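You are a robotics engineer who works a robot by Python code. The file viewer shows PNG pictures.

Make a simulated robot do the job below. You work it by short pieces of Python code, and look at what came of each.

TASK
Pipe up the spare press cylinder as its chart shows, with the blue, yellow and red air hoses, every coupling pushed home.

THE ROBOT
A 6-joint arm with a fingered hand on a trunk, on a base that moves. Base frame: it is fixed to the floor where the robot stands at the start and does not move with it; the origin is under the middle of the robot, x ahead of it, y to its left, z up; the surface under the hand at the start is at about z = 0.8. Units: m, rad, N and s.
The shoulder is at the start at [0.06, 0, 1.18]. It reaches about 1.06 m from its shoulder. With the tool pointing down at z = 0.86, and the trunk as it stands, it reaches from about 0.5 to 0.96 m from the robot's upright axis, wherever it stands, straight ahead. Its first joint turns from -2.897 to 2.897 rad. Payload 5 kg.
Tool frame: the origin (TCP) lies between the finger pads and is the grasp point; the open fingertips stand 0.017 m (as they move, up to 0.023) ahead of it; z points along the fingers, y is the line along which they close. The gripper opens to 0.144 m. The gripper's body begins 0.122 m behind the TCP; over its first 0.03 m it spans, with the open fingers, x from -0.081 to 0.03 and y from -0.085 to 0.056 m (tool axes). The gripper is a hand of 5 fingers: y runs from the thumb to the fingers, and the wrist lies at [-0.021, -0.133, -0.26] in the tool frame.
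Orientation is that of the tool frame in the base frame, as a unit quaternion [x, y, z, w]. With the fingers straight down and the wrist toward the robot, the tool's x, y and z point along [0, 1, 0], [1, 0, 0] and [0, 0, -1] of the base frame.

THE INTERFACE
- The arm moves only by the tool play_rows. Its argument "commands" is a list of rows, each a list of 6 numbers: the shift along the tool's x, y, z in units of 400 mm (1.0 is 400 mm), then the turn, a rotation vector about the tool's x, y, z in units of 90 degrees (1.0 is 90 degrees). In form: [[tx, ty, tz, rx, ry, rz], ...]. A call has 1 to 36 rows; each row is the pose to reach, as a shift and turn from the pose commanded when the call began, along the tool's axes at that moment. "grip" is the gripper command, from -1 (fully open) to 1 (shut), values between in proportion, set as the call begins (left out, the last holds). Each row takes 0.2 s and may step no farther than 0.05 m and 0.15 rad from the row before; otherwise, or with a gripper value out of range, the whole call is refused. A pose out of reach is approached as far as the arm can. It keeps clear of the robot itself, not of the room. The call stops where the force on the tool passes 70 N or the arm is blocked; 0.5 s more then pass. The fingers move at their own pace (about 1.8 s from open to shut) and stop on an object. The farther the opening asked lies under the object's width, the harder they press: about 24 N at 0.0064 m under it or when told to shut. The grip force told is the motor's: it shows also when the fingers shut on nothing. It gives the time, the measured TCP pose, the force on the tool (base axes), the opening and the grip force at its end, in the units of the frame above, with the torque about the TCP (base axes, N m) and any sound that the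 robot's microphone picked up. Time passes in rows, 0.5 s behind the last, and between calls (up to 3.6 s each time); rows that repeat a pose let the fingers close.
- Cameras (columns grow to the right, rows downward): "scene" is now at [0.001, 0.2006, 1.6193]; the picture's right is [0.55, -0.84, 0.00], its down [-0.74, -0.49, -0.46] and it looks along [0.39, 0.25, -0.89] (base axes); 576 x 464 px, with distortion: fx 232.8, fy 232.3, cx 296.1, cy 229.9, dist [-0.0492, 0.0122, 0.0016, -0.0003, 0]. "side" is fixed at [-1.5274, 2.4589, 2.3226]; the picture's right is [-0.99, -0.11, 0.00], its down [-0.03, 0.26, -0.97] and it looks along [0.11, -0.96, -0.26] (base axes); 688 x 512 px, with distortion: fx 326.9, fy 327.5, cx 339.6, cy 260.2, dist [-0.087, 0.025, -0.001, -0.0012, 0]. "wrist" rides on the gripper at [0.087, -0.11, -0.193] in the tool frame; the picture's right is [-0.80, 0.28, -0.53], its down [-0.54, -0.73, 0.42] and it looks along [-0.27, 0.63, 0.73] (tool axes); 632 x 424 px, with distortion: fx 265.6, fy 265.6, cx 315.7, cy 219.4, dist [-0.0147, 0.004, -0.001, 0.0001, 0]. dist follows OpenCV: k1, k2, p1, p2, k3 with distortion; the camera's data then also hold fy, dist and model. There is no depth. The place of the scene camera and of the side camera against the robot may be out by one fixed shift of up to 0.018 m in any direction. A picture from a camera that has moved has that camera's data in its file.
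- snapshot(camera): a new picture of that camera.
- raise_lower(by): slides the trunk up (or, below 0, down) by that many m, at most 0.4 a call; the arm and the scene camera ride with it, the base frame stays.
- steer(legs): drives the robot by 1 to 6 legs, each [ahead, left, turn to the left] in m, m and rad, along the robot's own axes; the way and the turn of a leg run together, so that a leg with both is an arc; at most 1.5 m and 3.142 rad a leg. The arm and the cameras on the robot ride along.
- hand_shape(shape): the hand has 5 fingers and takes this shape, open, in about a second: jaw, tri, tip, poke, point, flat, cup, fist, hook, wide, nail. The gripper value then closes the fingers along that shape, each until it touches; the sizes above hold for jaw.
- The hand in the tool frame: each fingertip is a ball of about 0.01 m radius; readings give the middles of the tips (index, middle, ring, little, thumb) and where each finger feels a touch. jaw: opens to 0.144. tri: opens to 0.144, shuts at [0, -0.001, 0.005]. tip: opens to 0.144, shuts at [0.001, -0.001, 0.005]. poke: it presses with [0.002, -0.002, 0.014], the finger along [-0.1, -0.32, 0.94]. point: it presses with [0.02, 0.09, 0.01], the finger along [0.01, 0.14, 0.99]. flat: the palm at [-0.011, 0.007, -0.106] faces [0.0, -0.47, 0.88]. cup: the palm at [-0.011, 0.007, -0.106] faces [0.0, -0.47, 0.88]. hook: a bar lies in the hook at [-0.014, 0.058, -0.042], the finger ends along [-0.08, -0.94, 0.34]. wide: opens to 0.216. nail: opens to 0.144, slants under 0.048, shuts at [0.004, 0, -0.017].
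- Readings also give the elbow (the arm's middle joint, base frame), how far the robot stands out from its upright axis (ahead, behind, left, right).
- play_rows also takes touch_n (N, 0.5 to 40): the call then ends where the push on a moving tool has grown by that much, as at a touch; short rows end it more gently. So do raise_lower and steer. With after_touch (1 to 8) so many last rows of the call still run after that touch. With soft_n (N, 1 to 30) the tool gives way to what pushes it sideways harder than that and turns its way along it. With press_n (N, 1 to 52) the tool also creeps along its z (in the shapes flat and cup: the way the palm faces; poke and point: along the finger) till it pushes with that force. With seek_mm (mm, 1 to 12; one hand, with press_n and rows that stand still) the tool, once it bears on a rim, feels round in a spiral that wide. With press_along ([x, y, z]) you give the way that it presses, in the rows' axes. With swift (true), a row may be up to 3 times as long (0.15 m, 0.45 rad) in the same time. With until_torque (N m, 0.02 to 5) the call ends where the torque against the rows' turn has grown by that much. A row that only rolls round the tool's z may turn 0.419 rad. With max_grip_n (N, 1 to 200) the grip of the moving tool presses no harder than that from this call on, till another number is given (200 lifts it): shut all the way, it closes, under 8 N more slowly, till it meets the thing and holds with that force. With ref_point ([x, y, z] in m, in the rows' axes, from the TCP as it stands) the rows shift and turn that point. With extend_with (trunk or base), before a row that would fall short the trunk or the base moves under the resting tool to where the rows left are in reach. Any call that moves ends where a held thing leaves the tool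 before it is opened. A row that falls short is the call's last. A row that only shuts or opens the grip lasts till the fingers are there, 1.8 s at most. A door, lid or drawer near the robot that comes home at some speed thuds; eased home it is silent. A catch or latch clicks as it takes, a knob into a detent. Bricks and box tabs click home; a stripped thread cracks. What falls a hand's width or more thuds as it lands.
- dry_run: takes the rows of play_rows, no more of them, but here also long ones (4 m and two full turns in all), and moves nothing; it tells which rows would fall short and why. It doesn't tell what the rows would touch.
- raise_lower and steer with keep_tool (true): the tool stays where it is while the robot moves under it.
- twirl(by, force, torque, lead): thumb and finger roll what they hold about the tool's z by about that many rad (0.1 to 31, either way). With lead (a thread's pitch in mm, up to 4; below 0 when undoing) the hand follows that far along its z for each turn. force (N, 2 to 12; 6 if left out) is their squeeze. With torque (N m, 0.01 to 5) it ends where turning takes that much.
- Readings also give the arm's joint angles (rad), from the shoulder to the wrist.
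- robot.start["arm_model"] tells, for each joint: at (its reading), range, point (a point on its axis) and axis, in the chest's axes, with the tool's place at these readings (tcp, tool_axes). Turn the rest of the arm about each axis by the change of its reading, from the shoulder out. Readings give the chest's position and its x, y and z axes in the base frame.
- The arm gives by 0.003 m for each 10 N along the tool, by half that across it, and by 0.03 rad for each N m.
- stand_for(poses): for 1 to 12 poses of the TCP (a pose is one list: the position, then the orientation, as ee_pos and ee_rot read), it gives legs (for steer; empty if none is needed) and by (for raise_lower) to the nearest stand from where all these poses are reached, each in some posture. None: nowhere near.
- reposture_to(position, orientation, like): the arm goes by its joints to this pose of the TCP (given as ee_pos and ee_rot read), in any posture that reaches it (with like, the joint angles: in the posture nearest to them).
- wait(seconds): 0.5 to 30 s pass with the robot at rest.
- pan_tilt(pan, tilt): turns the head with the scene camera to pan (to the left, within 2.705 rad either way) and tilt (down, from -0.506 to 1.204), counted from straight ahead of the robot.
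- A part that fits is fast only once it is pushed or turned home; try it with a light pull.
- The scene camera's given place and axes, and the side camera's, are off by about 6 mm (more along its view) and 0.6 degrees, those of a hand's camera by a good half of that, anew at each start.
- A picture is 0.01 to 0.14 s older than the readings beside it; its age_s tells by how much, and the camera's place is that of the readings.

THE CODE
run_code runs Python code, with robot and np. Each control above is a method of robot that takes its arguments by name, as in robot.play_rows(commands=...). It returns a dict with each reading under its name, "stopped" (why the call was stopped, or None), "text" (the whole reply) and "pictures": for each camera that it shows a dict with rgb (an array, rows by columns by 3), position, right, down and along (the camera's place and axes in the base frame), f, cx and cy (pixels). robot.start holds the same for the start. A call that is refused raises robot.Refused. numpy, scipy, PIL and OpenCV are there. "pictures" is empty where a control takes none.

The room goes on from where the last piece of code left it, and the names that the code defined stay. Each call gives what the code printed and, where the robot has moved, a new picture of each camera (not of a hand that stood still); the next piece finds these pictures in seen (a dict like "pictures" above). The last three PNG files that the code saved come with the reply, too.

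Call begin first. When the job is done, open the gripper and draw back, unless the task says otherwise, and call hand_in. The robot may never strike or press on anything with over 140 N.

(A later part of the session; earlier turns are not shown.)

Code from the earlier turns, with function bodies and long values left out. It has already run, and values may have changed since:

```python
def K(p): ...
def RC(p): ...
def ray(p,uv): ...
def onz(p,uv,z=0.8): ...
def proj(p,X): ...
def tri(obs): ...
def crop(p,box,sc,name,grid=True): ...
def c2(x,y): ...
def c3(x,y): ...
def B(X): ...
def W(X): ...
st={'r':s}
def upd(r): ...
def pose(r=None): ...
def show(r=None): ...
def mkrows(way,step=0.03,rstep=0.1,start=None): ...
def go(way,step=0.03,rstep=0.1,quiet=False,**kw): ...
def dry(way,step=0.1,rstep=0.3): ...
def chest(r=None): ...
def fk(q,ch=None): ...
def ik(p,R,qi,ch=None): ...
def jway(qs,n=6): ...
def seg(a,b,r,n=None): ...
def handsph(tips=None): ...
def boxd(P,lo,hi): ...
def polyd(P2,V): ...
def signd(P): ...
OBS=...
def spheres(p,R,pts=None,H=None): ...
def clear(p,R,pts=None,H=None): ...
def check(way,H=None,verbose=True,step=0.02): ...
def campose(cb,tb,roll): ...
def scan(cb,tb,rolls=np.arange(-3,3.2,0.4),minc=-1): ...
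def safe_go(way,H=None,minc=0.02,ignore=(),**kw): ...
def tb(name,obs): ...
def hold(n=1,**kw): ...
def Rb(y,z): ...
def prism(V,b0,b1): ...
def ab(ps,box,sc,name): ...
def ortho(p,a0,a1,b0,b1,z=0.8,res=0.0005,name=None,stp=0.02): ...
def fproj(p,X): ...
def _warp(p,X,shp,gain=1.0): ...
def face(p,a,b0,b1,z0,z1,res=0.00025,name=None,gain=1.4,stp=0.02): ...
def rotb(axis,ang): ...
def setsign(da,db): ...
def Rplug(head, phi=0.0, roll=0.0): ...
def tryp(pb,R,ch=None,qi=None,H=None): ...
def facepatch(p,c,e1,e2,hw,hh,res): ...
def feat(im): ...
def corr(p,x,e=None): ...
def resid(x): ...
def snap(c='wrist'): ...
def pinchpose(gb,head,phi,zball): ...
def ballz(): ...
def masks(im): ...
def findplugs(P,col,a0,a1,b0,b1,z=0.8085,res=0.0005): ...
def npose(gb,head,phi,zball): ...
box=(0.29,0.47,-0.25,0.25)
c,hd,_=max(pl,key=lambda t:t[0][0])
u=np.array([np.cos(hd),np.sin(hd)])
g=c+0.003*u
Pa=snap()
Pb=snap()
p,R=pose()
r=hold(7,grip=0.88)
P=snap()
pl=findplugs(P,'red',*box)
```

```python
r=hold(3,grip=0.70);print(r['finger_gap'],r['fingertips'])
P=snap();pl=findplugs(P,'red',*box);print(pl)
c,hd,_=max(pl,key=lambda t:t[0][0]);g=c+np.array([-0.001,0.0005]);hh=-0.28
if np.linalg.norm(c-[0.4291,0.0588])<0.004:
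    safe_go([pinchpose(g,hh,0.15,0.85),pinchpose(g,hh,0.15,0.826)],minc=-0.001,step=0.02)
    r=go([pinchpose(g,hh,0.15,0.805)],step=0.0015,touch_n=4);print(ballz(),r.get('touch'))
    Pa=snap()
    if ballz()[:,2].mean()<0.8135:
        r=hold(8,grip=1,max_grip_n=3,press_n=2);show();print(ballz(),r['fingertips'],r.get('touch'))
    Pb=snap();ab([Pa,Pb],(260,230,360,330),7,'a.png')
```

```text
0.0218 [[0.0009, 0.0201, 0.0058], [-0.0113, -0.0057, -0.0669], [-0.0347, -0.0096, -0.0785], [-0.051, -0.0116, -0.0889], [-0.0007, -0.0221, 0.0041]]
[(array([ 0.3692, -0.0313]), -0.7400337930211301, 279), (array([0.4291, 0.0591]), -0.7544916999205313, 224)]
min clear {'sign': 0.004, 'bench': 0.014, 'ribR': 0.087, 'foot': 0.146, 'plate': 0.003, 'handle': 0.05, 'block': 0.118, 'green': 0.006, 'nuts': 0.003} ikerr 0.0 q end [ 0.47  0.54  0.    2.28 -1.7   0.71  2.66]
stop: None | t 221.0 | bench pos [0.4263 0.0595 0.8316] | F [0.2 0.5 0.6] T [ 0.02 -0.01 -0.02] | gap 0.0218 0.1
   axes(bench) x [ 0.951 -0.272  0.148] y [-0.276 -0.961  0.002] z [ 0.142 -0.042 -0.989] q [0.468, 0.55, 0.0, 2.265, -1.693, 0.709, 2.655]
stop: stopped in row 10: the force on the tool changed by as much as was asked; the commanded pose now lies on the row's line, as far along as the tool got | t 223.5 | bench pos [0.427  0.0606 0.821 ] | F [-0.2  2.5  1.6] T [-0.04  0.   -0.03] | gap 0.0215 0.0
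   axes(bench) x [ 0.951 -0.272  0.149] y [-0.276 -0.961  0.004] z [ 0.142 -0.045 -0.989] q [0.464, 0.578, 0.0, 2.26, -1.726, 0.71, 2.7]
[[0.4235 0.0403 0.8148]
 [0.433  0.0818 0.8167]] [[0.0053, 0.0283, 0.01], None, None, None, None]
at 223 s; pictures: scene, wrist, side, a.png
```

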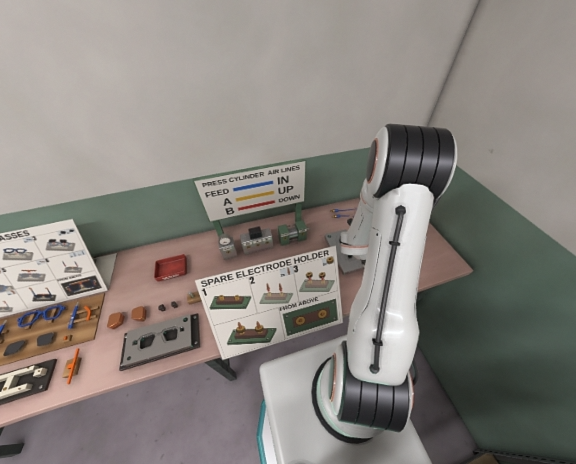

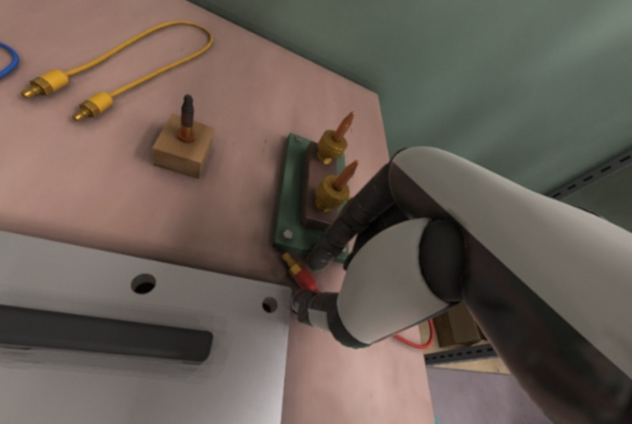

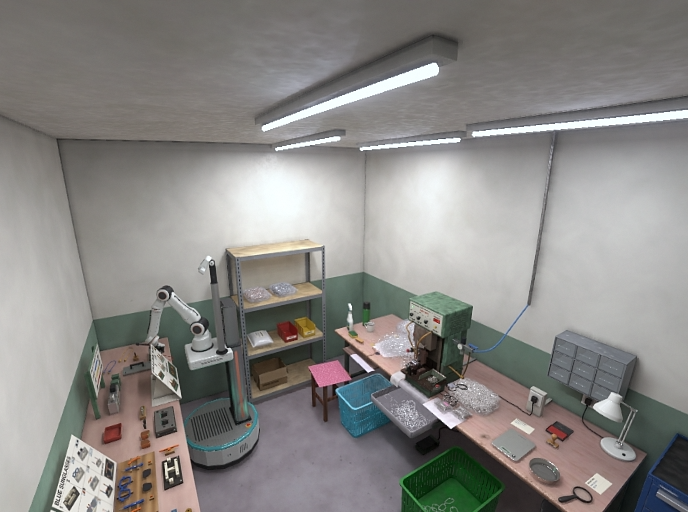

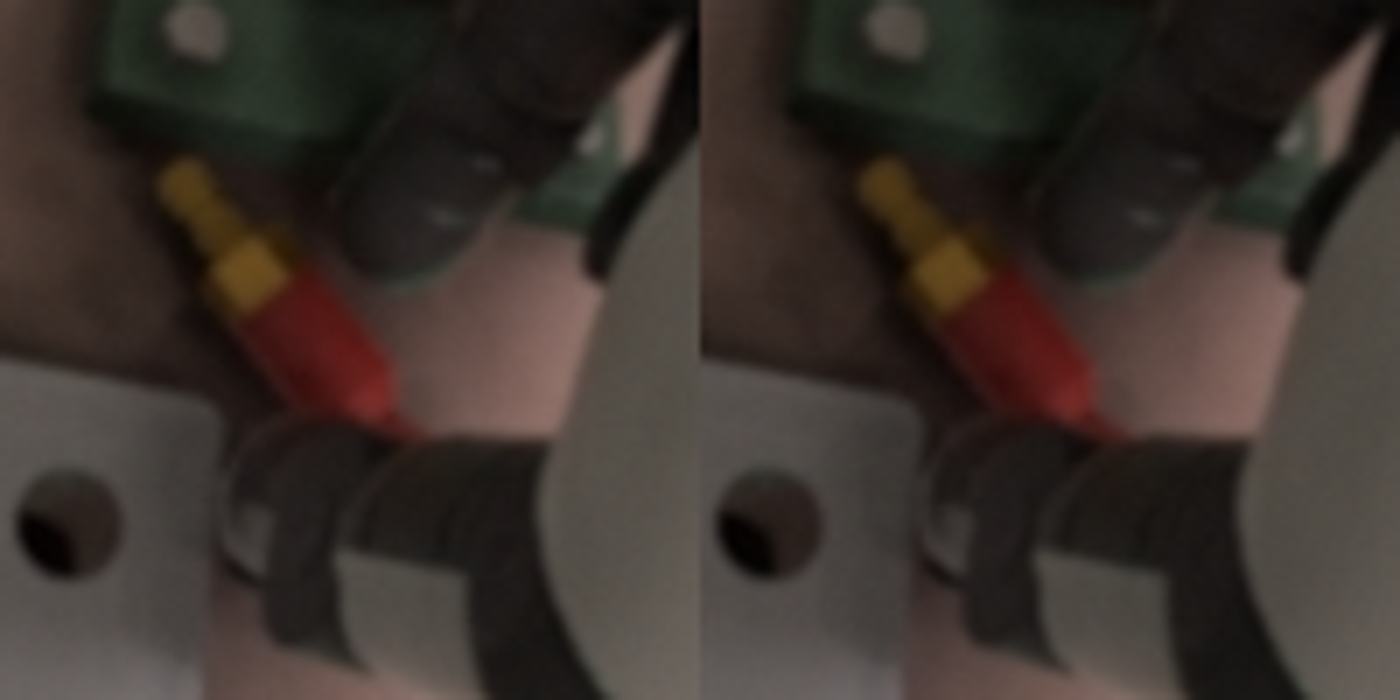

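```python
p,R=pose()
go([(p+W([0,0.0028,0]),R)],step=0.001)
p,R=pose()
r=go([(p+W([0,0,-0.009]),R)],step=0.0007,touch_n=4);print(ballz(),r.get('touch'))
Pa=snap()
if ballz()[:,2].mean()<0.8138:
    r=hold(8,grip=1,max_grip_n=3,press_n=2);show();print(ballz(),r['fingertips'],r.get('touch'))
Pb=snap();ab([Pa,Pb],(260,230,360,330),7,'a.png')
```

```text
stop: None | t 224.3 | bench pos [0.4271 0.0616 0.821 ] | F [1.3 2.  1.8] T [-0.03 -0.01  0.01] | gap 0.0222 0.0
   axes(bench) x [ 0.951 -0.272  0.149] y [-0.276 -0.961  0.004] z [ 0.142 -0.045 -0.989] q [0.459, 0.578, 0.0, 2.262, -1.724, 0.712, 2.702]
stop: stopped in row 8: the force on the tool changed by as much as was asked; the commanded pose now lies on the row's line, as far along as the tool got | t 226.4 | bench pos [0.4268 0.0615 0.8181] | F [ 0.2  1.6 -0.6] T [ 0.    0.02 -0.03] | gap 0.0226 0.1
   axes(bench) x [ 0.95  -0.274  0.148] y [-0.278 -0.961  0.002] z [ 0.142 -0.043 -0.989] q [0.459, 0.586, 0.0, 2.26, -1.728, 0.709, 2.71]
[[0.4213 0.0413 0.8119]
 [0.4329 0.0828 0.8139]] [[0.005, 0.0326, 0.0094], None, None, None, [-0.0096, -0.0244, 0.0164]]
stop: None | t 228.7 | bench pos [0.4252 0.0615 0.8173] | F [-0.2  0.7  1.8] T [ 0.    0.   -0.01] | gap 0.0064 3.2
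   axes(bench) x [ 0.95  -0.274  0.15 ] y [-0.278 -0.961  0.002] z [ 0.143 -0.044 -0.989] q [0.461, 0.586, 0.0, 2.26, -1.733, 0.71, 2.712]
[[0.4244 0.0499 0.8123]
 [0.4305 0.0783 0.8129]] [[0.0017, 0.0114, 0.0053], [-0.012, -0.0053, -0.0742], [-0.0351, -0.0089, -0.0863], [-0.0517, -0.0096, -0.0935], [-0.0002, -0.0176, 0.0044]] [[0.003, 0.0046, 0.0088], None, None, None, [0.0, -0.0078, 0.0086]]
at 229 s; pictures: scene, wrist, side, a.png
```

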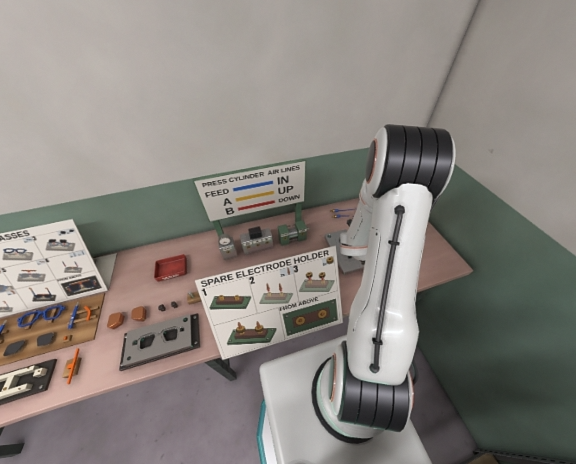

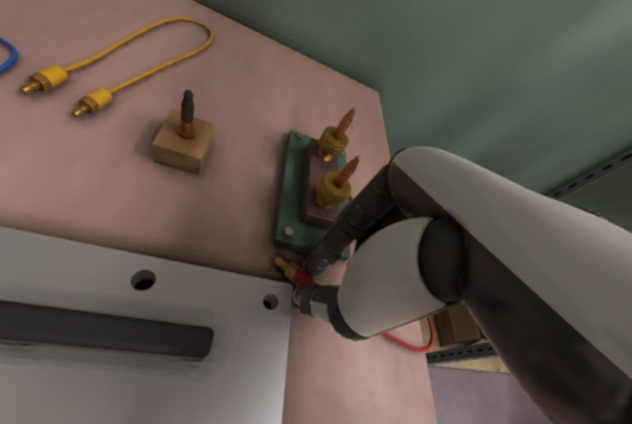

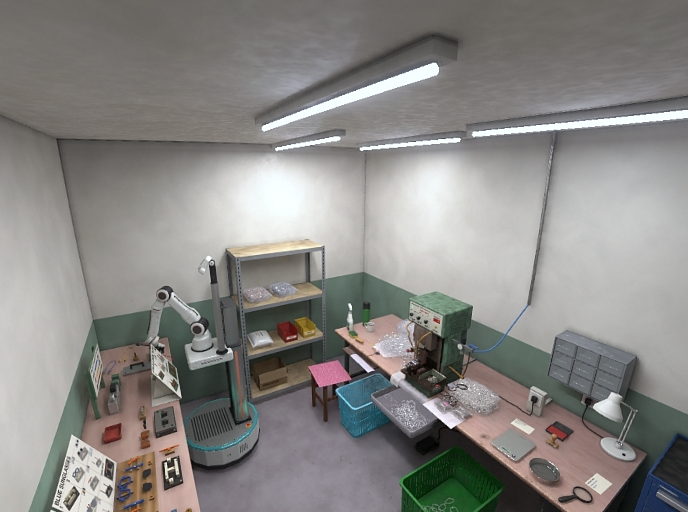

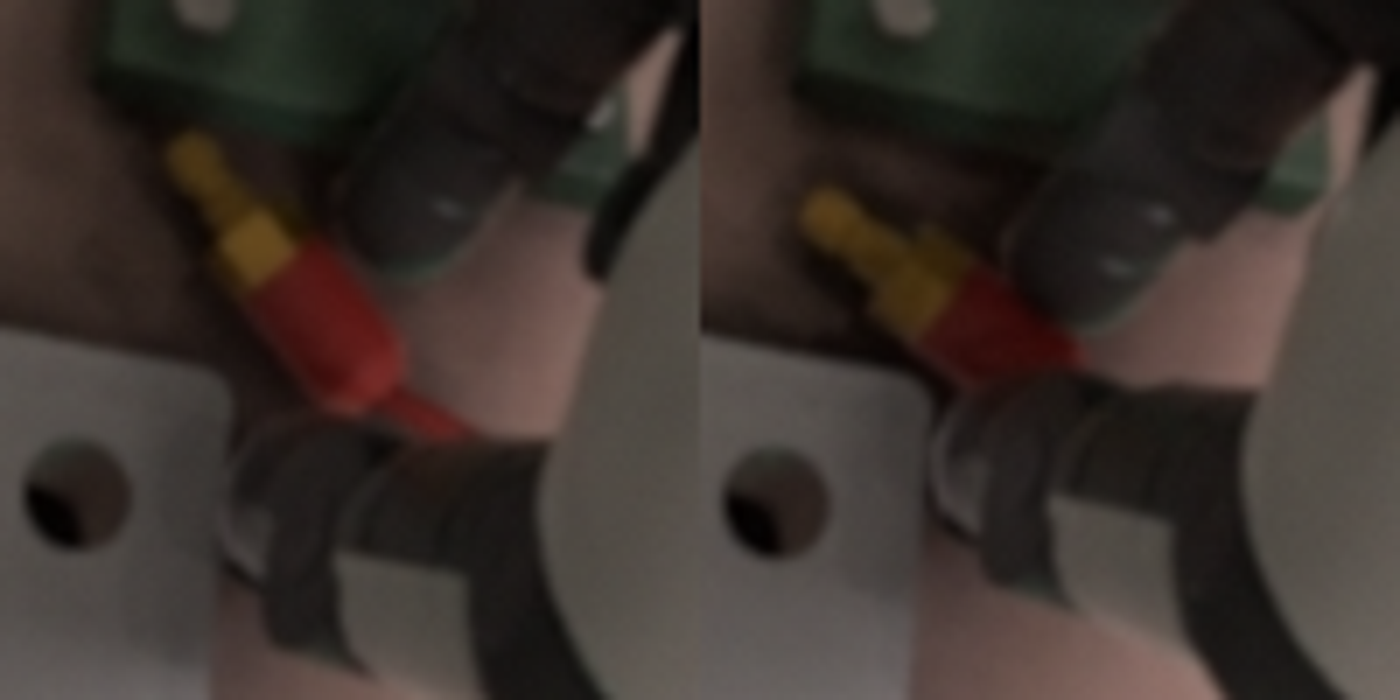

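```python
p,R=pose()
r=go([(p+W([0,0,0.008]),R),(p+W([0.005,0,0.035]),R)],step=0.003);print(r['fingertips'],r.get('touch'))
Pa=snap();crop(Pa,(250,220,370,340),8,'a.png')
```

```text
stop: stopped in row 6: the held thing left the tool; the commanded pose is now the measured one | t 230.2 | bench pos [0.4278 0.0621 0.8268] | F [ 0.  -0.1  0.7] T [ 0.02  0.01 -0.02] | gap 0.0 3.1
   axes(bench) x [ 0.95  -0.274  0.148] y [-0.278 -0.961  0.002] z [ 0.142 -0.043 -0.989] q [0.461, 0.56, 0.0, 2.265, -1.703, 0.71, 2.676]
[[0.002, 0.0074, 0.0061], [-0.0129, -0.0058, -0.0671], [-0.0361, -0.0105, -0.0777], [-0.0518, -0.0113, -0.0884], [0.0002, -0.0116, 0.0047]] None
at 230 s; pictures: scene, wrist, side, a.png
```

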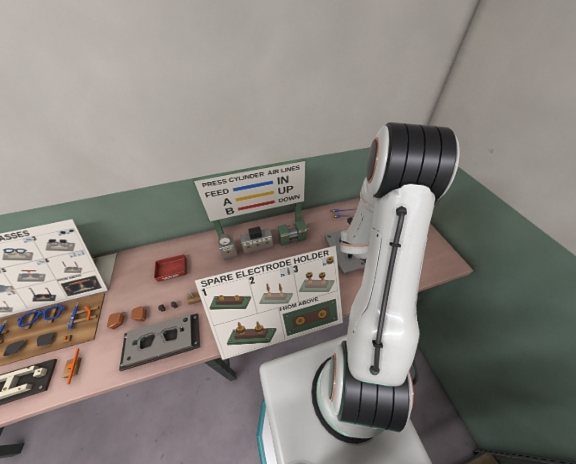

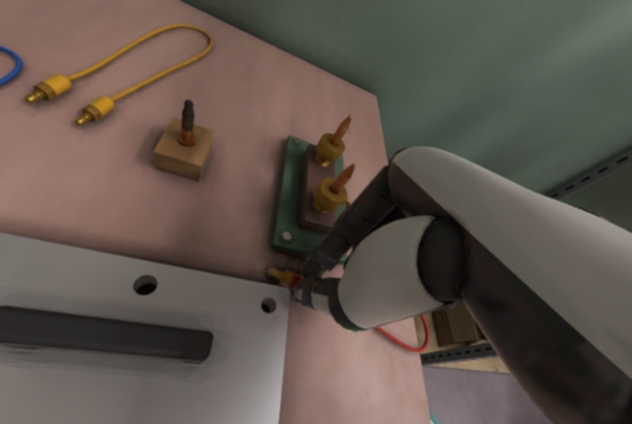

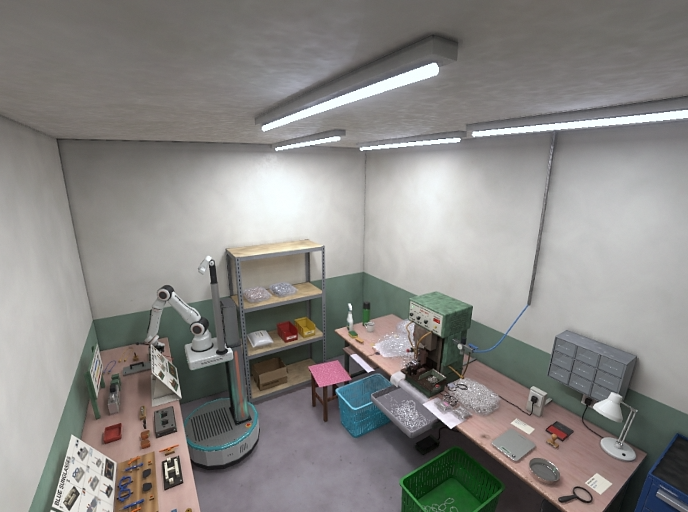

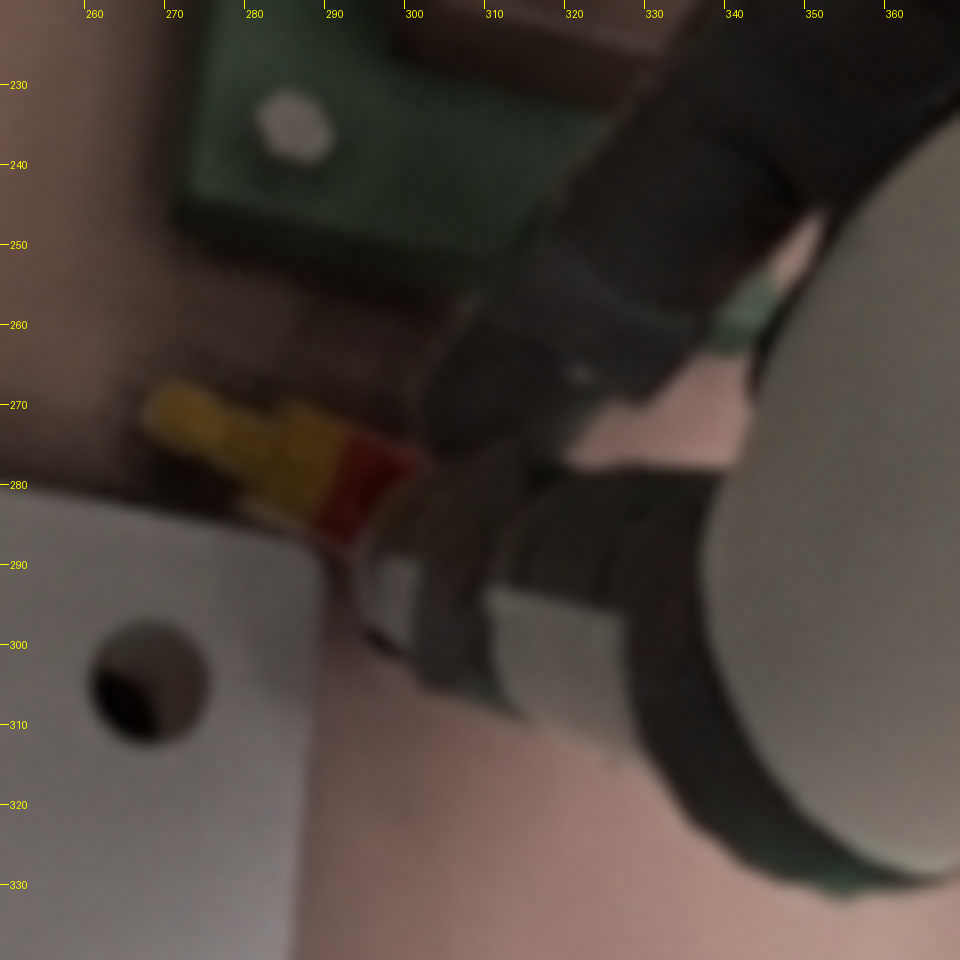

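```python
p,R=pose()
go([(p+W([0,0,0.012]),R),(W([0.385,0.06,0.87]),Rplug(-0.5,0.0))],step=0.01)
r=hold(7,grip=0.72);print(r['finger_gap'],r['fingertips'])
P=snap();pl=findplugs(P,'red',*box,z=0.807);print(pl)
ortho(P,0.24,0.48,-0.08,0.2,0.807,0.0003,'a.png',0.02)
```

```text
stop: None | t 232.6 | bench pos [0.3851 0.0595 0.8702] | F [ 0.6 -0.4 -0.1] T [ 0.01 -0.06  0.03] | gap 0.0 3.3
   axes(bench) x [ 0.877 -0.481  0.002] y [-0.481 -0.877  0.004] z [-0.001 -0.004 -1.   ] q [0.476, 0.468, 0.0, 2.204, -1.264, 0.922, 2.211]
0.0203 [[0.001, 0.0192, 0.0059], [-0.0118, -0.0051, -0.0665], [-0.0349, -0.0103, -0.079], [-0.0514, -0.0119, -0.0877], [-0.0004, -0.0212, 0.004]]
[(array([ 0.3686, -0.0307]), -0.816294735971249, 266), (array([0.4322, 0.0624]), -0.22351457035704395, 200)]
at 235 s; pictures: scene, wrist, side, a.png
```

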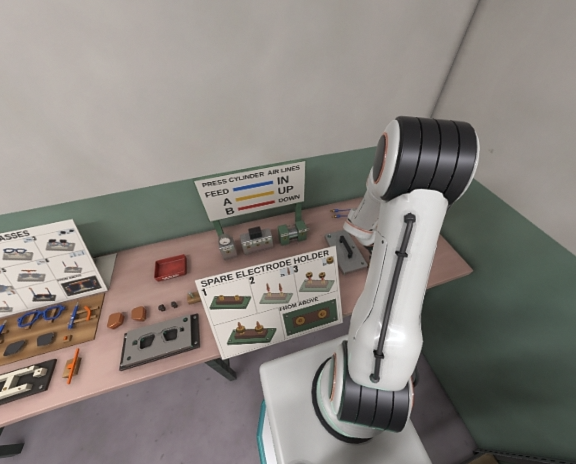

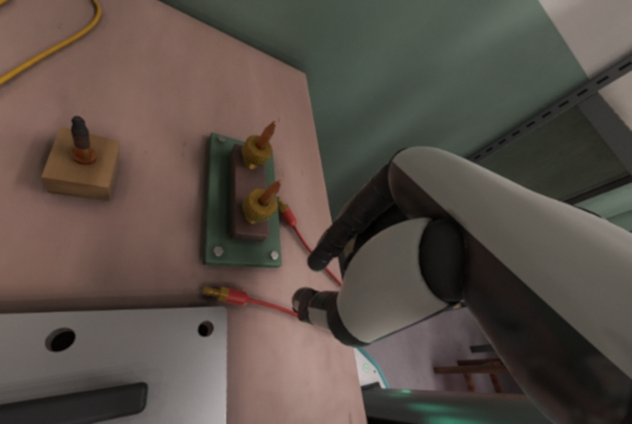

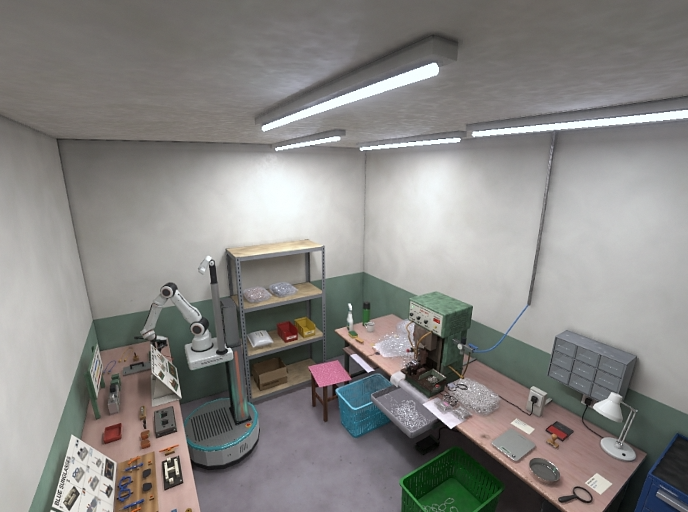

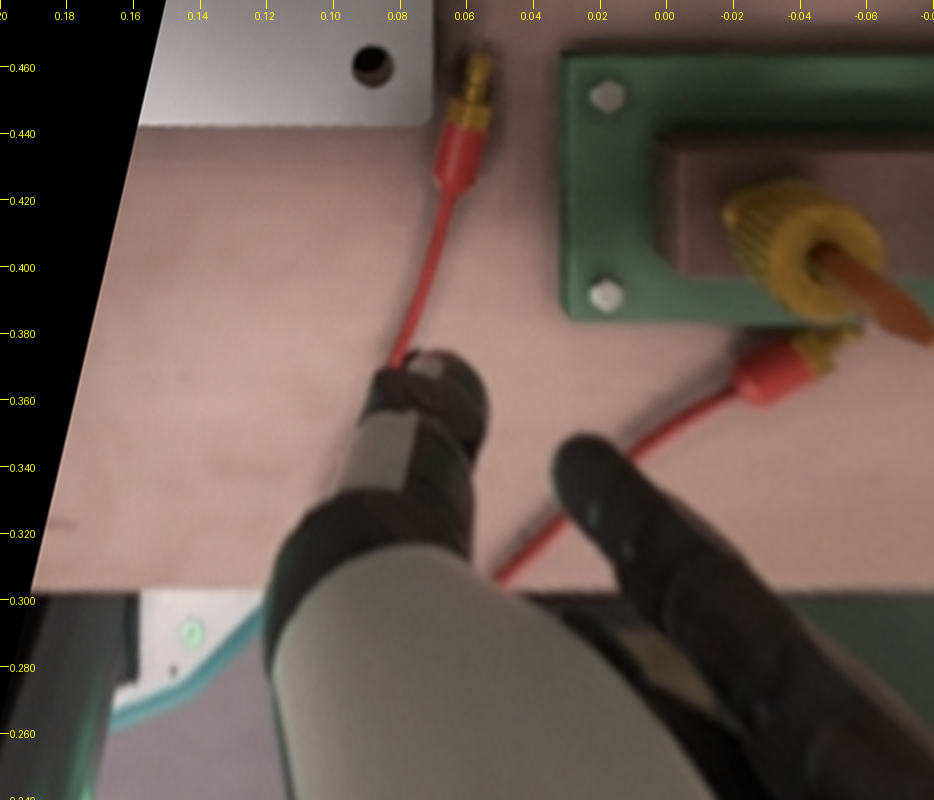

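```python
q_=st['r']['joint angles']
for hh,ph in [(-0.1,0),(-0.25,0),(-0.25,0.05),(-0.35,0)]:
    p_,R_=pinchpose((0.430,0.063),hh,ph,0.812);tryp(B(p_),R_,None,q_,handsph())
for g,hh in [((0.415,0.064),-0.45),((0.40,0.07),-0.8),((0.385,0.085),-1.1),((0.37,0.11),-1.2)]:
    p_,R_=pinchpose(g,hh,0,0.812);tryp(B(p_),R_,None,q_,handsph())
```

```text
[0.429 0.063 0.817] e 0.0 [ 0.46  0.58  0.    2.22 -1.65  0.7   2.39] {'nuts': -0.006, 'green': -0.001, 'bench': 0.0, 'plate': 0.002}
[0.429 0.063 0.817] e 0.0 [ 0.44  0.61  0.    2.16 -1.48  0.77  2.34] {'nuts': -0.006, 'plate': -0.002, 'green': -0.001, 'bench': 0.0}
[0.429 0.063 0.817] e 0.0 [ 0.45  0.6   0.    2.2  -1.56  0.74  2.46] {'nuts': -0.005, 'plate': -0.001, 'green': -0.001, 'bench': 0.0}
[0.429 0.063 0.817] e 0.0 [ 0.43  0.63  0.    2.12 -1.39  0.83  2.31] {'nuts': -0.005, 'plate': -0.004, 'green': -0.001, 'bench': 0.0}
[0.414 0.064 0.817] e 0.0 [ 0.44  0.63  0.    2.13 -1.33  0.86  2.32] {'nuts': -0.001, 'bench': 0.0, 'green': 0.001, 'plate': 0.008}
[0.399 0.07  0.817] e 0.0 [ 0.44  0.67  0.    2.03 -1.1   1.04  2.32] {'bench': 0.0, 'green': 0.01, 'plate': 0.015, 'nuts': 0.031}
[0.384 0.085 0.817] e 0.0 [ 0.46  0.7   0.    1.97 -0.93  1.16  2.37] {'bench': 0.0, 'plate': 0.025, 'green': 0.036, 'handle': 0.05}
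[0.369 0.11  0.817] e 0.0 [ 0.44  0.68  0.    2.01 -0.87  1.18  2.44] {'bench': 0.0, 'plate': 0.037, 'sign': 0.045, 'handle': 0.063}
at 235 s; pictures: none, as the robot has not moved
```

```python
g=(0.4305,0.0632);hh=-0.2;ph=0.05
go([pinchpose(g,hh,ph,0.86),pinchpose(g,hh,ph,0.84)],step=0.02)
r=go([pinchpose(g,hh,ph,0.805)],step=0.0015,touch_n=4);print(ballz(),r.get('touch'))
Pa=snap()
if ballz()[:,2].mean()<0.8138:
    r=hold(8,grip=1,max_grip_n=3,press_n=3);show();print(ballz(),r['fingertips'],r.get('touch'))
    if r['finger_gap']>0.004:
        z=ballz()[:,2].mean()
        r=go([pinchpose((0.413,0.066),-0.35,ph,z)],step=0.002,rstep=0.03,press_n=3);print(r['fingertips'],r.get('touch'))
Pb=snap();ab([Pa,Pb],(260,230,360,330),7,'a.png')
```

```text
stop: None | t 236.2 | bench pos [0.4303 0.0636 0.8452] | F [-0.7 -0.4 -0.8] T [-0.01  0.03 -0.01] | gap 0.0203 0.1
   axes(bench) x [ 0.98  -0.195  0.051] y [-0.194 -0.981 -0.009] z [ 0.052 -0.002 -0.999] q [0.464, 0.513, 0.0, 2.232, -1.538, 0.716, 2.365]
stop: stopped in row 22: the force on the tool changed by as much as was asked; the commanded pose now lies on the row's line, as far along as the tool got | t 241.1 | bench pos [0.4291 0.0613 0.8178] | F [0.8 0.4 0. ] T [-0.    0.01  0.  ] | gap 0.0224 0.0
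   axes(bench) x [ 0.977 -0.207  0.049] y [-0.207 -0.978  0.003] z [ 0.047 -0.013 -0.999] q [0.461, 0.595, 0.0, 2.211, -1.616, 0.717, 2.471]
[[0.4259 0.0413 0.8123]
 [0.4332 0.0821 0.8137]] None
stop: None | t 244.0 | bench pos [0.4283 0.0631 0.8179] | F [-0.3  1.   1.5] T [-0.02 -0.01  0.05] | gap 0.0079 3.4
   axes(bench) x [ 0.977 -0.207  0.049] y [-0.207 -0.978  0.003] z [ 0.047 -0.013 -0.999] q [0.459, 0.595, 0.0, 2.211, -1.614, 0.719, 2.471]
[[0.4272 0.0493 0.8118]
 [0.4311 0.0776 0.8127]] [[0.0015, 0.0137, 0.0062], [-0.0129, -0.0049, -0.0753], [-0.0369, -0.0098, -0.0849], [-0.0524, -0.0099, -0.0939], [-0.0005, -0.0148, 0.0051]] [[0.0016, 0.007, 0.0096], None, None, None, [0.0002, -0.007, 0.0086]]
stop: None | t 246.2 | bench pos [0.4127 0.064  0.8178] | F [2.8 0.1 3.9] T [-0.02 -0.1   0.03] | gap 0.0083 3.1
   axes(bench) x [ 0.939 -0.338  0.058] y [-0.338 -0.941  0.001] z [ 0.055 -0.021 -0.998] q [0.45, 0.597, 0.0, 2.21, -1.513, 0.771, 2.484]
[[0.0015, 0.0137, 0.0062], [-0.0129, -0.0049, -0.0753], [-0.0369, -0.0098, -0.0849], [-0.0524, -0.0099, -0.0939], [0.0003, -0.0162, 0.0045]] [[0.0024, 0.0076, 0.0093], None, None, None, [0.0019, -0.0087, 0.0094]]
at 246 s; pictures: scene, wrist, side, a.png
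```

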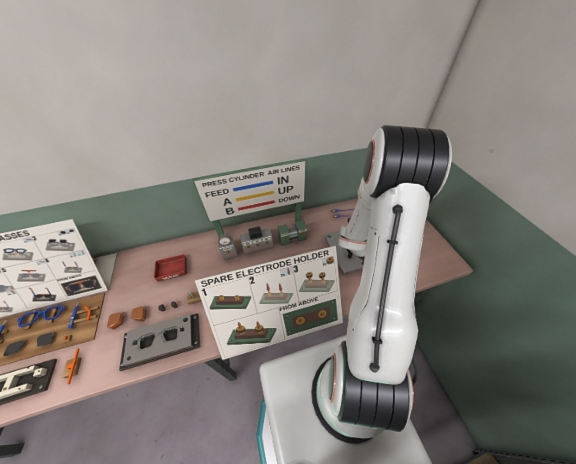

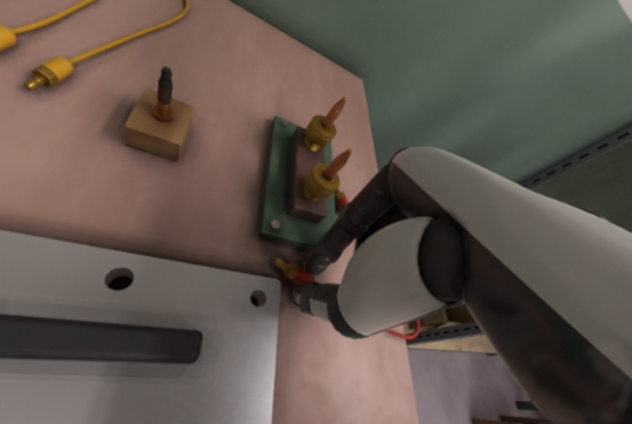

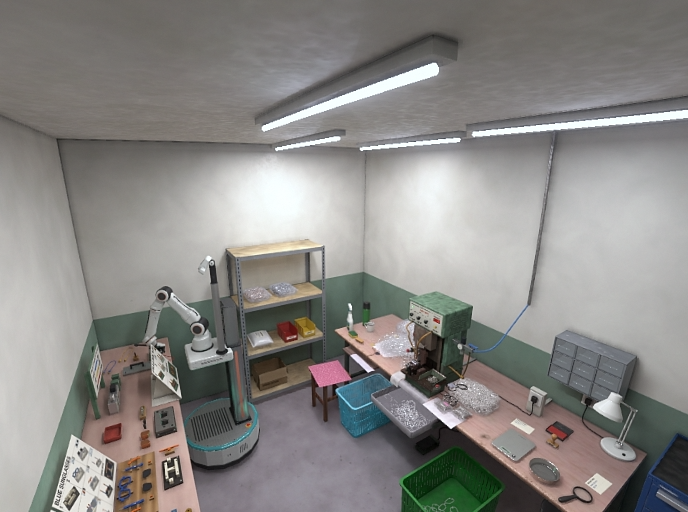

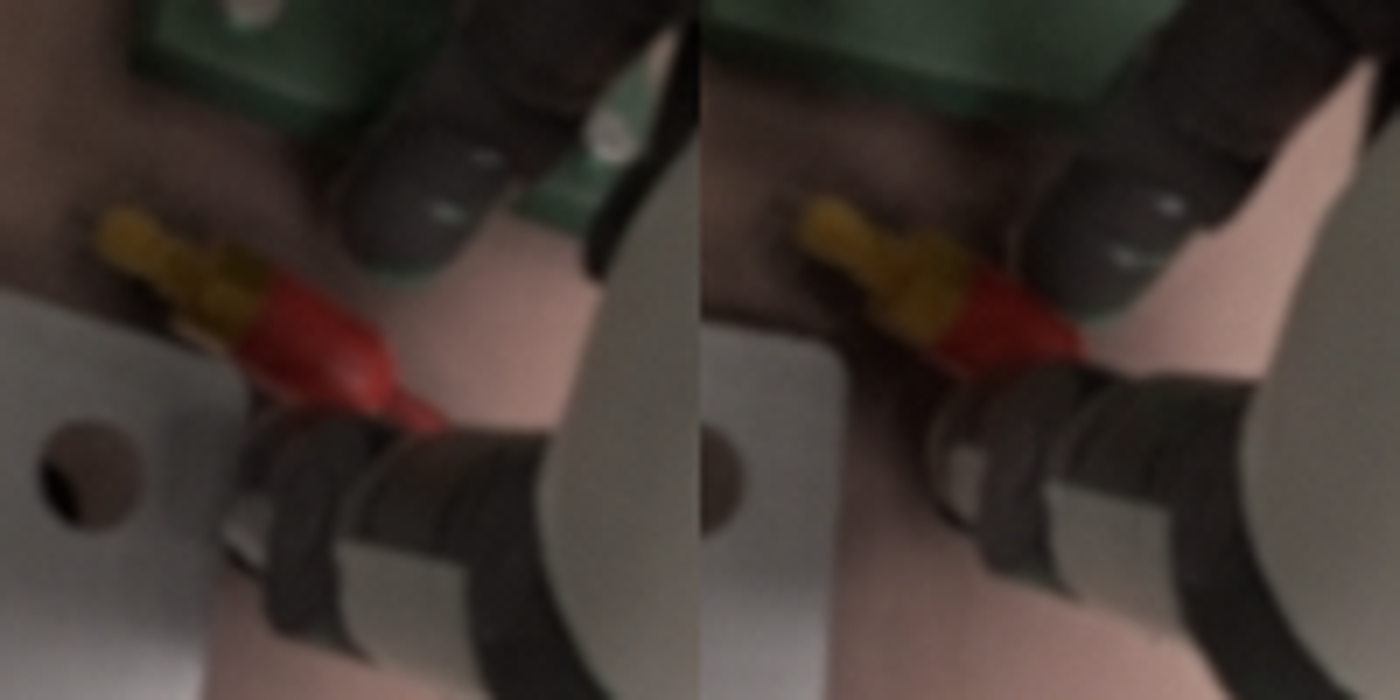

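```python
z=ballz()[:,2].mean()
r=go([pinchpose((0.40,0.078),-0.7,ph,z),pinchpose((0.385,0.10),-1.05,ph,z)],step=0.003,rstep=0.04,press_n=2.5);print(r['fingertips'],r.get('touch'))
if r['finger_gap']>0.004 and not r['stopped']:
    z=ballz()[:,2].mean()
    r=go([pinchpose((0.372,0.125),-1.2,0.0,z)],step=0.003,rstep=0.04,press_n=2.5);print(r['fingertips'],r.get('touch'))
r=hold(4,grip=0.68)
p,R=pose()
go([(p+W([0,0,0.02]),R),(p+W([-0.01,0.015,0.06]),R)],step=0.01)
P=snap();pl=findplugs(P,'red',*box,z=0.807);print(pl)
ortho(P,0.24,0.48,-0.08,0.24,0.807,0.0003,'a.png',0.02)
```

```text
stop: None | t 250.3 | bench pos [0.3848 0.1009 0.8173] | F [ 0.7 -0.8  2.8] T [-0.03  0.02  0.02] | gap 0.0082 3.2
   axes(bench) x [ 0.5   -0.865  0.049] y [-0.866 -0.5    0.002] z [ 0.023 -0.044 -0.999] q [0.405, 0.672, 0.0, 2.035, -0.977, 1.11, 2.473]
[[0.0015, 0.0137, 0.0062], [-0.0129, -0.0049, -0.0753], [-0.0369, -0.0098, -0.0849], [-0.0524, -0.0099, -0.0939], [0.0001, -0.0144, 0.0036]] [[0.0015, 0.0061, 0.008], None, None, None, [0.0014, -0.0056, 0.0087]]
stop: None | t 252.7 | bench pos [0.37   0.1255 0.8184] | F [ 0.5 -1.4  1.7] T [-0.03 -0.    0.  ] | gap 0.0063 3.1
   axes(bench) x [ 0.36  -0.933  0.001] y [-0.933 -0.36   0.004] z [-0.003 -0.002 -1.   ] q [0.408, 0.675, 0.0, 2.019, -0.852, 1.183, 2.452]
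[[0.0008, 0.0137, 0.0058], [-0.0129, -0.0049, -0.0753], [-0.0369, -0.0098, -0.0849], [-0.0524, -0.0099, -0.0939], [0.0001, -0.0144, 0.0036]] [[0.003, 0.0089, 0.0103], None, None, None, [0.0029, -0.0063, 0.0079]]
stop: None | t 256.7 | bench pos [0.3598 0.1395 0.878 ] | F [-0.2  0.   0.5] T [-0.02  0.01  0.02] | gap 0.0221 0.1
   axes(bench) x [ 0.36  -0.933  0.001] y [-0.933 -0.36   0.002] z [-0.002 -0.001 -1.   ] q [0.389, 0.504, 0.0, 2.1, -0.846, 1.283, 2.374]
[]
at 257 s; pictures: scene, wrist, side, a.png
```

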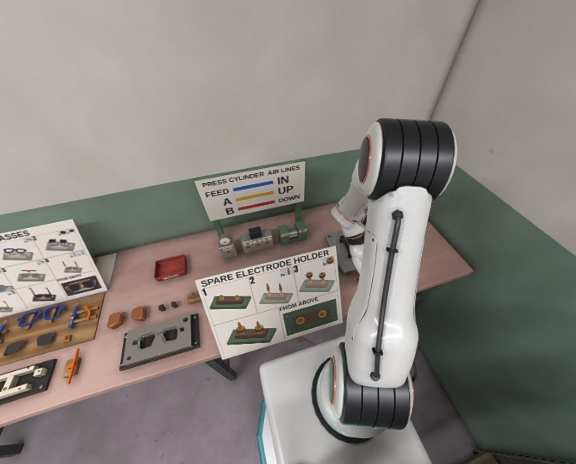

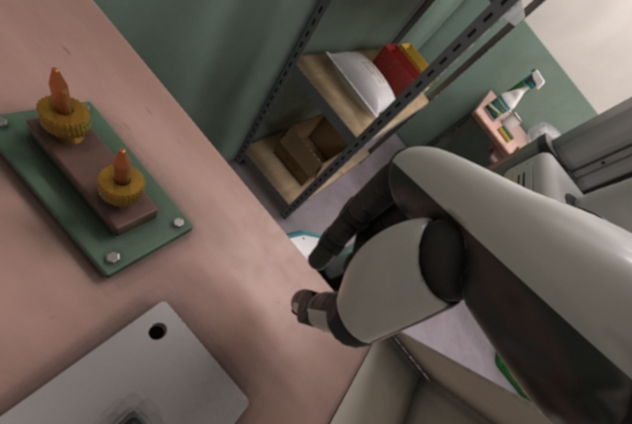

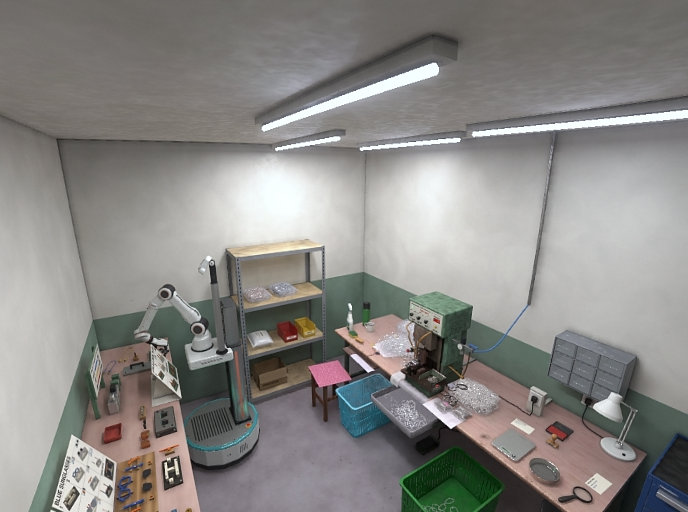

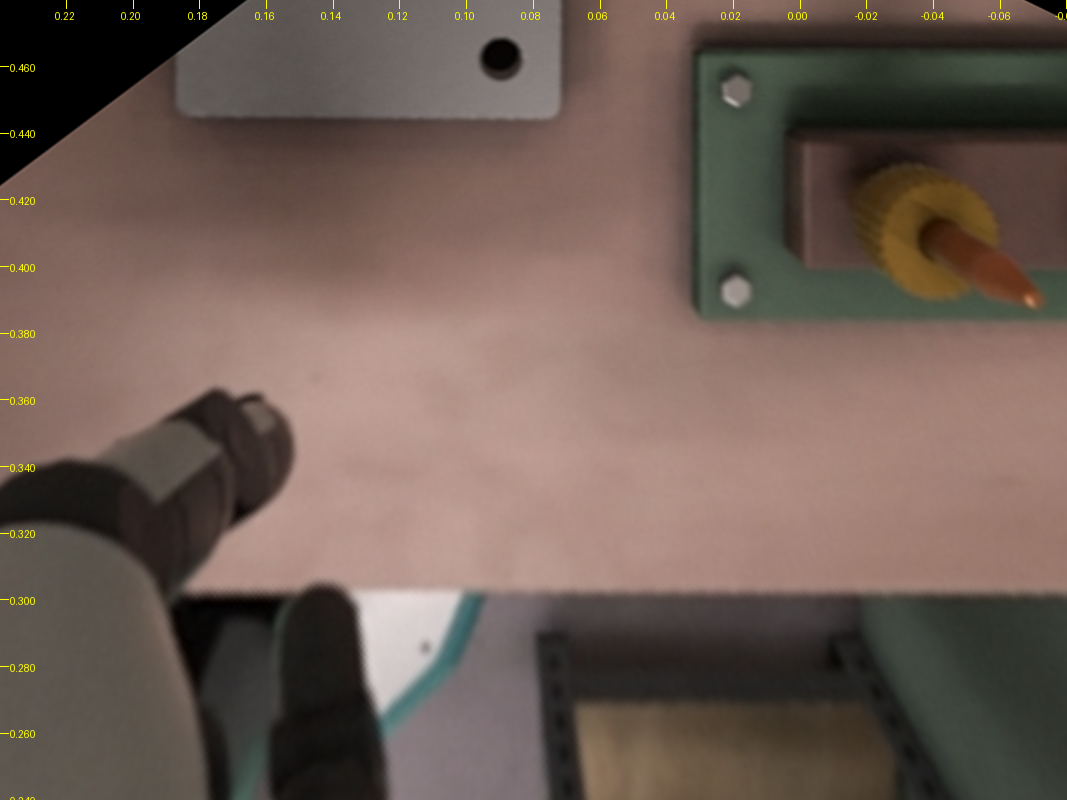

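```python
print(st['r']['text'])
S=snap('scene');crop(S,(240,300,400,400),9,'a.png')
print(B(onz(S,(303,340),0.0)),B(S['position']))
crop(snap('side'),(160,390,280,490),10,'b.png')
```

```text
time: 256.7
ee_pos: [0.1999, 0.3301, 0.878]
ee_rot: [0.963, -0.27, 0.0, 0.001]
wrist_force: [-0.2, -0.1, 0.5]
ft_torque: [-0.02, 0.0, 0.02]
finger_gap: 0.0221
finger_force: 0.1
shape: tip
fingertips: [[0.0007, 0.0204, 0.0053], [-0.0126, -0.0062, -0.0676], [-0.0358, -0.0105, -0.0779], [-0.0512, -0.0119, -0.0877], [0.0, -0.0232, 0.004]]
joint angles: [0.389, 0.504, 0.0, 2.1, -0.846, 1.283, 2.374]
elbow: [0.0162, 0.3923, 1.4732]
joints allow a turn about the tool's z of: [1.571, -1.222]
trunk travel left (down, up): [-0.589, 0.001]
robot x, y, heading: [-0.2301, 0.3015, 0.652]
stands out: [0.539, 0.319, 0.319, 0.319]
chest position: [-0.2296, 0.3024, 1.1789]
chest axes: [[0.7938, 0.6082, -0.0008], [-0.6082, 0.7938, 0.0002], [0.0008, 0.0003, 1.0]]
head pan, tilt: [-0.3, 0.852]
heard: thud, thud, thud, thud
[0.4574 0.3268 0.    ] [0.0323 0.5077 1.64  ]
at 258 s; pictures: a.png, b.png
```

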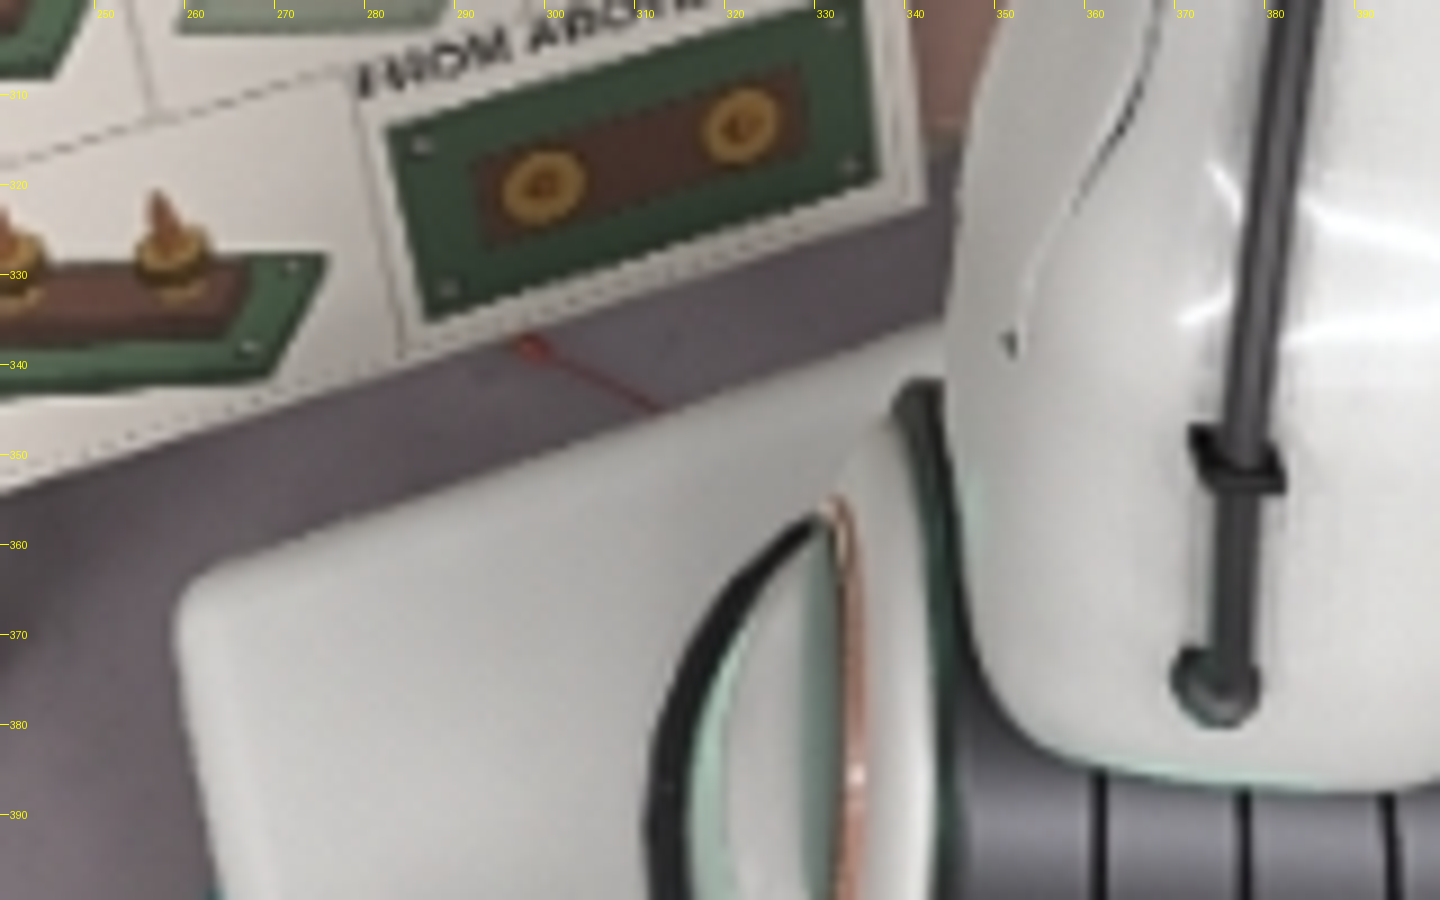

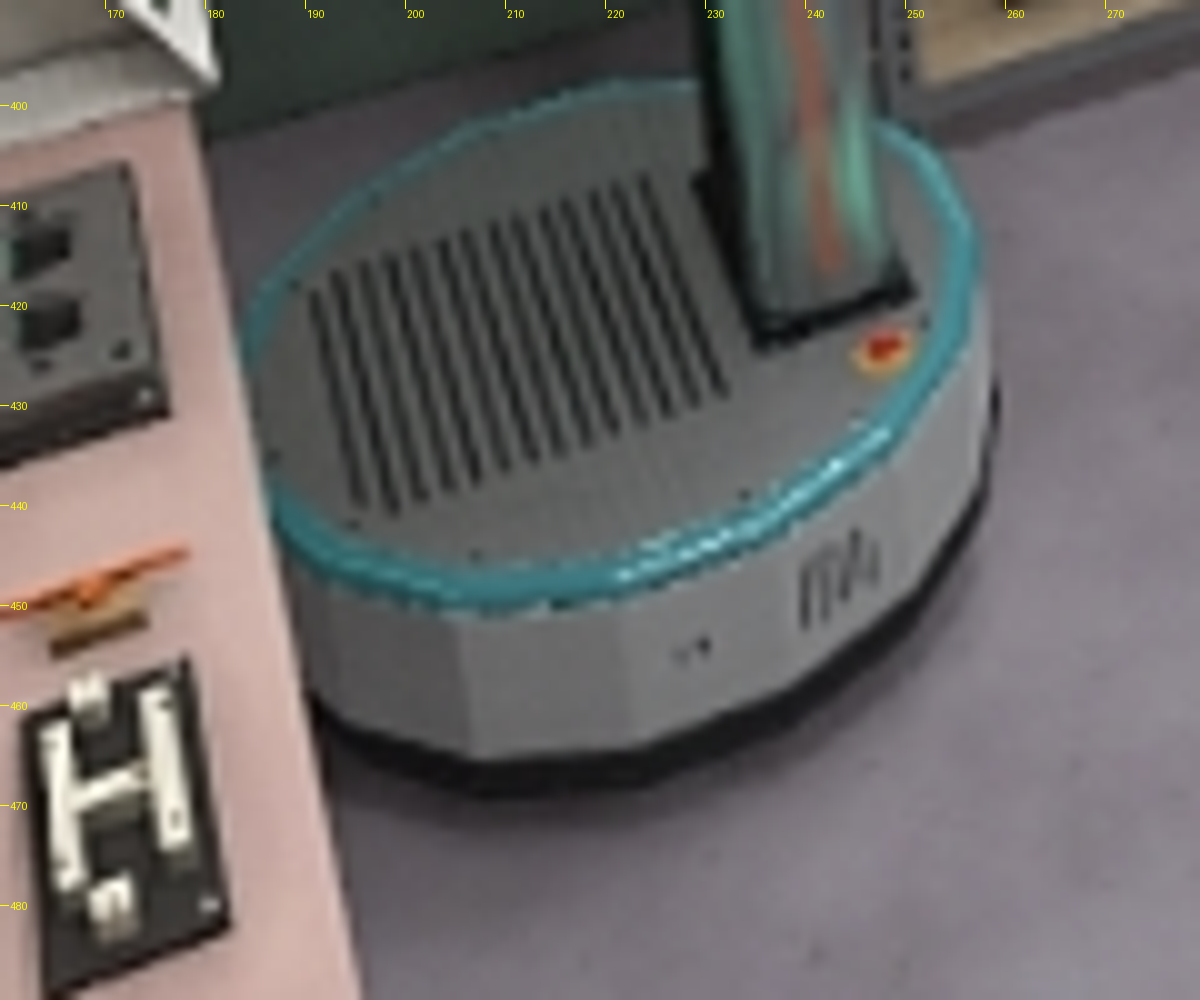

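```python
safe_go([(W([0.37,0.10,1.0]),Rplug(-1.2,0)),(W([0.45,0.12,1.14]),Rplug(0,0))],step=0.03)
r=upd(robot.steer(legs=[[-0.15,0,0],[-0.2,0.07,0]]));show();print(B(r['chest position']),r.get('heard'))
upd(robot.pan_tilt(pan=-0.3,tilt=1.0))
S=snap('scene');crop(S,(200,180,420,400),6,'a.png')
```

```text
min clear {'sign': 0.033, 'bench': 0.079, 'ribR': 0.113, 'foot': 0.133, 'plate': 0.084, 'handle': 0.107, 'green': 0.119, 'nuts': 0.131} ikerr 0.0 q end [ 0.32 -0.12  0.    2.12 -1.06  1.22  1.25]
stop: None | t 261.7 | bench pos [0.4491 0.1197 1.1401] | F [-0.6  0.7  0.5] T [-0.01  0.01  0.02] | gap 0.0221 0.1
   axes(bench) x [ 1.     0.001 -0.007] y [ 0.001 -1.    -0.004] z [-0.007  0.004 -1.   ] q [0.328, -0.108, 0.0, 2.108, -1.056, 1.223, 1.246]
stop: None | t 264.4 | bench pos [0.0976 0.1906 1.1389] | F [-0.5 -0.1  1.5] T [0.03 0.02 0.01] | gap 0.0221 0.1
   axes(bench) x [ 1.    -0.005  0.001] y [-0.005 -1.    -0.002] z [ 0.001  0.002 -1.   ] q [0.33, -0.112, 0.0, 2.112, -1.056, 1.216, 1.253]
[-0.3504  0.4497  1.1803] None
at 266 s; pictures: scene, wrist, side, a.png
```

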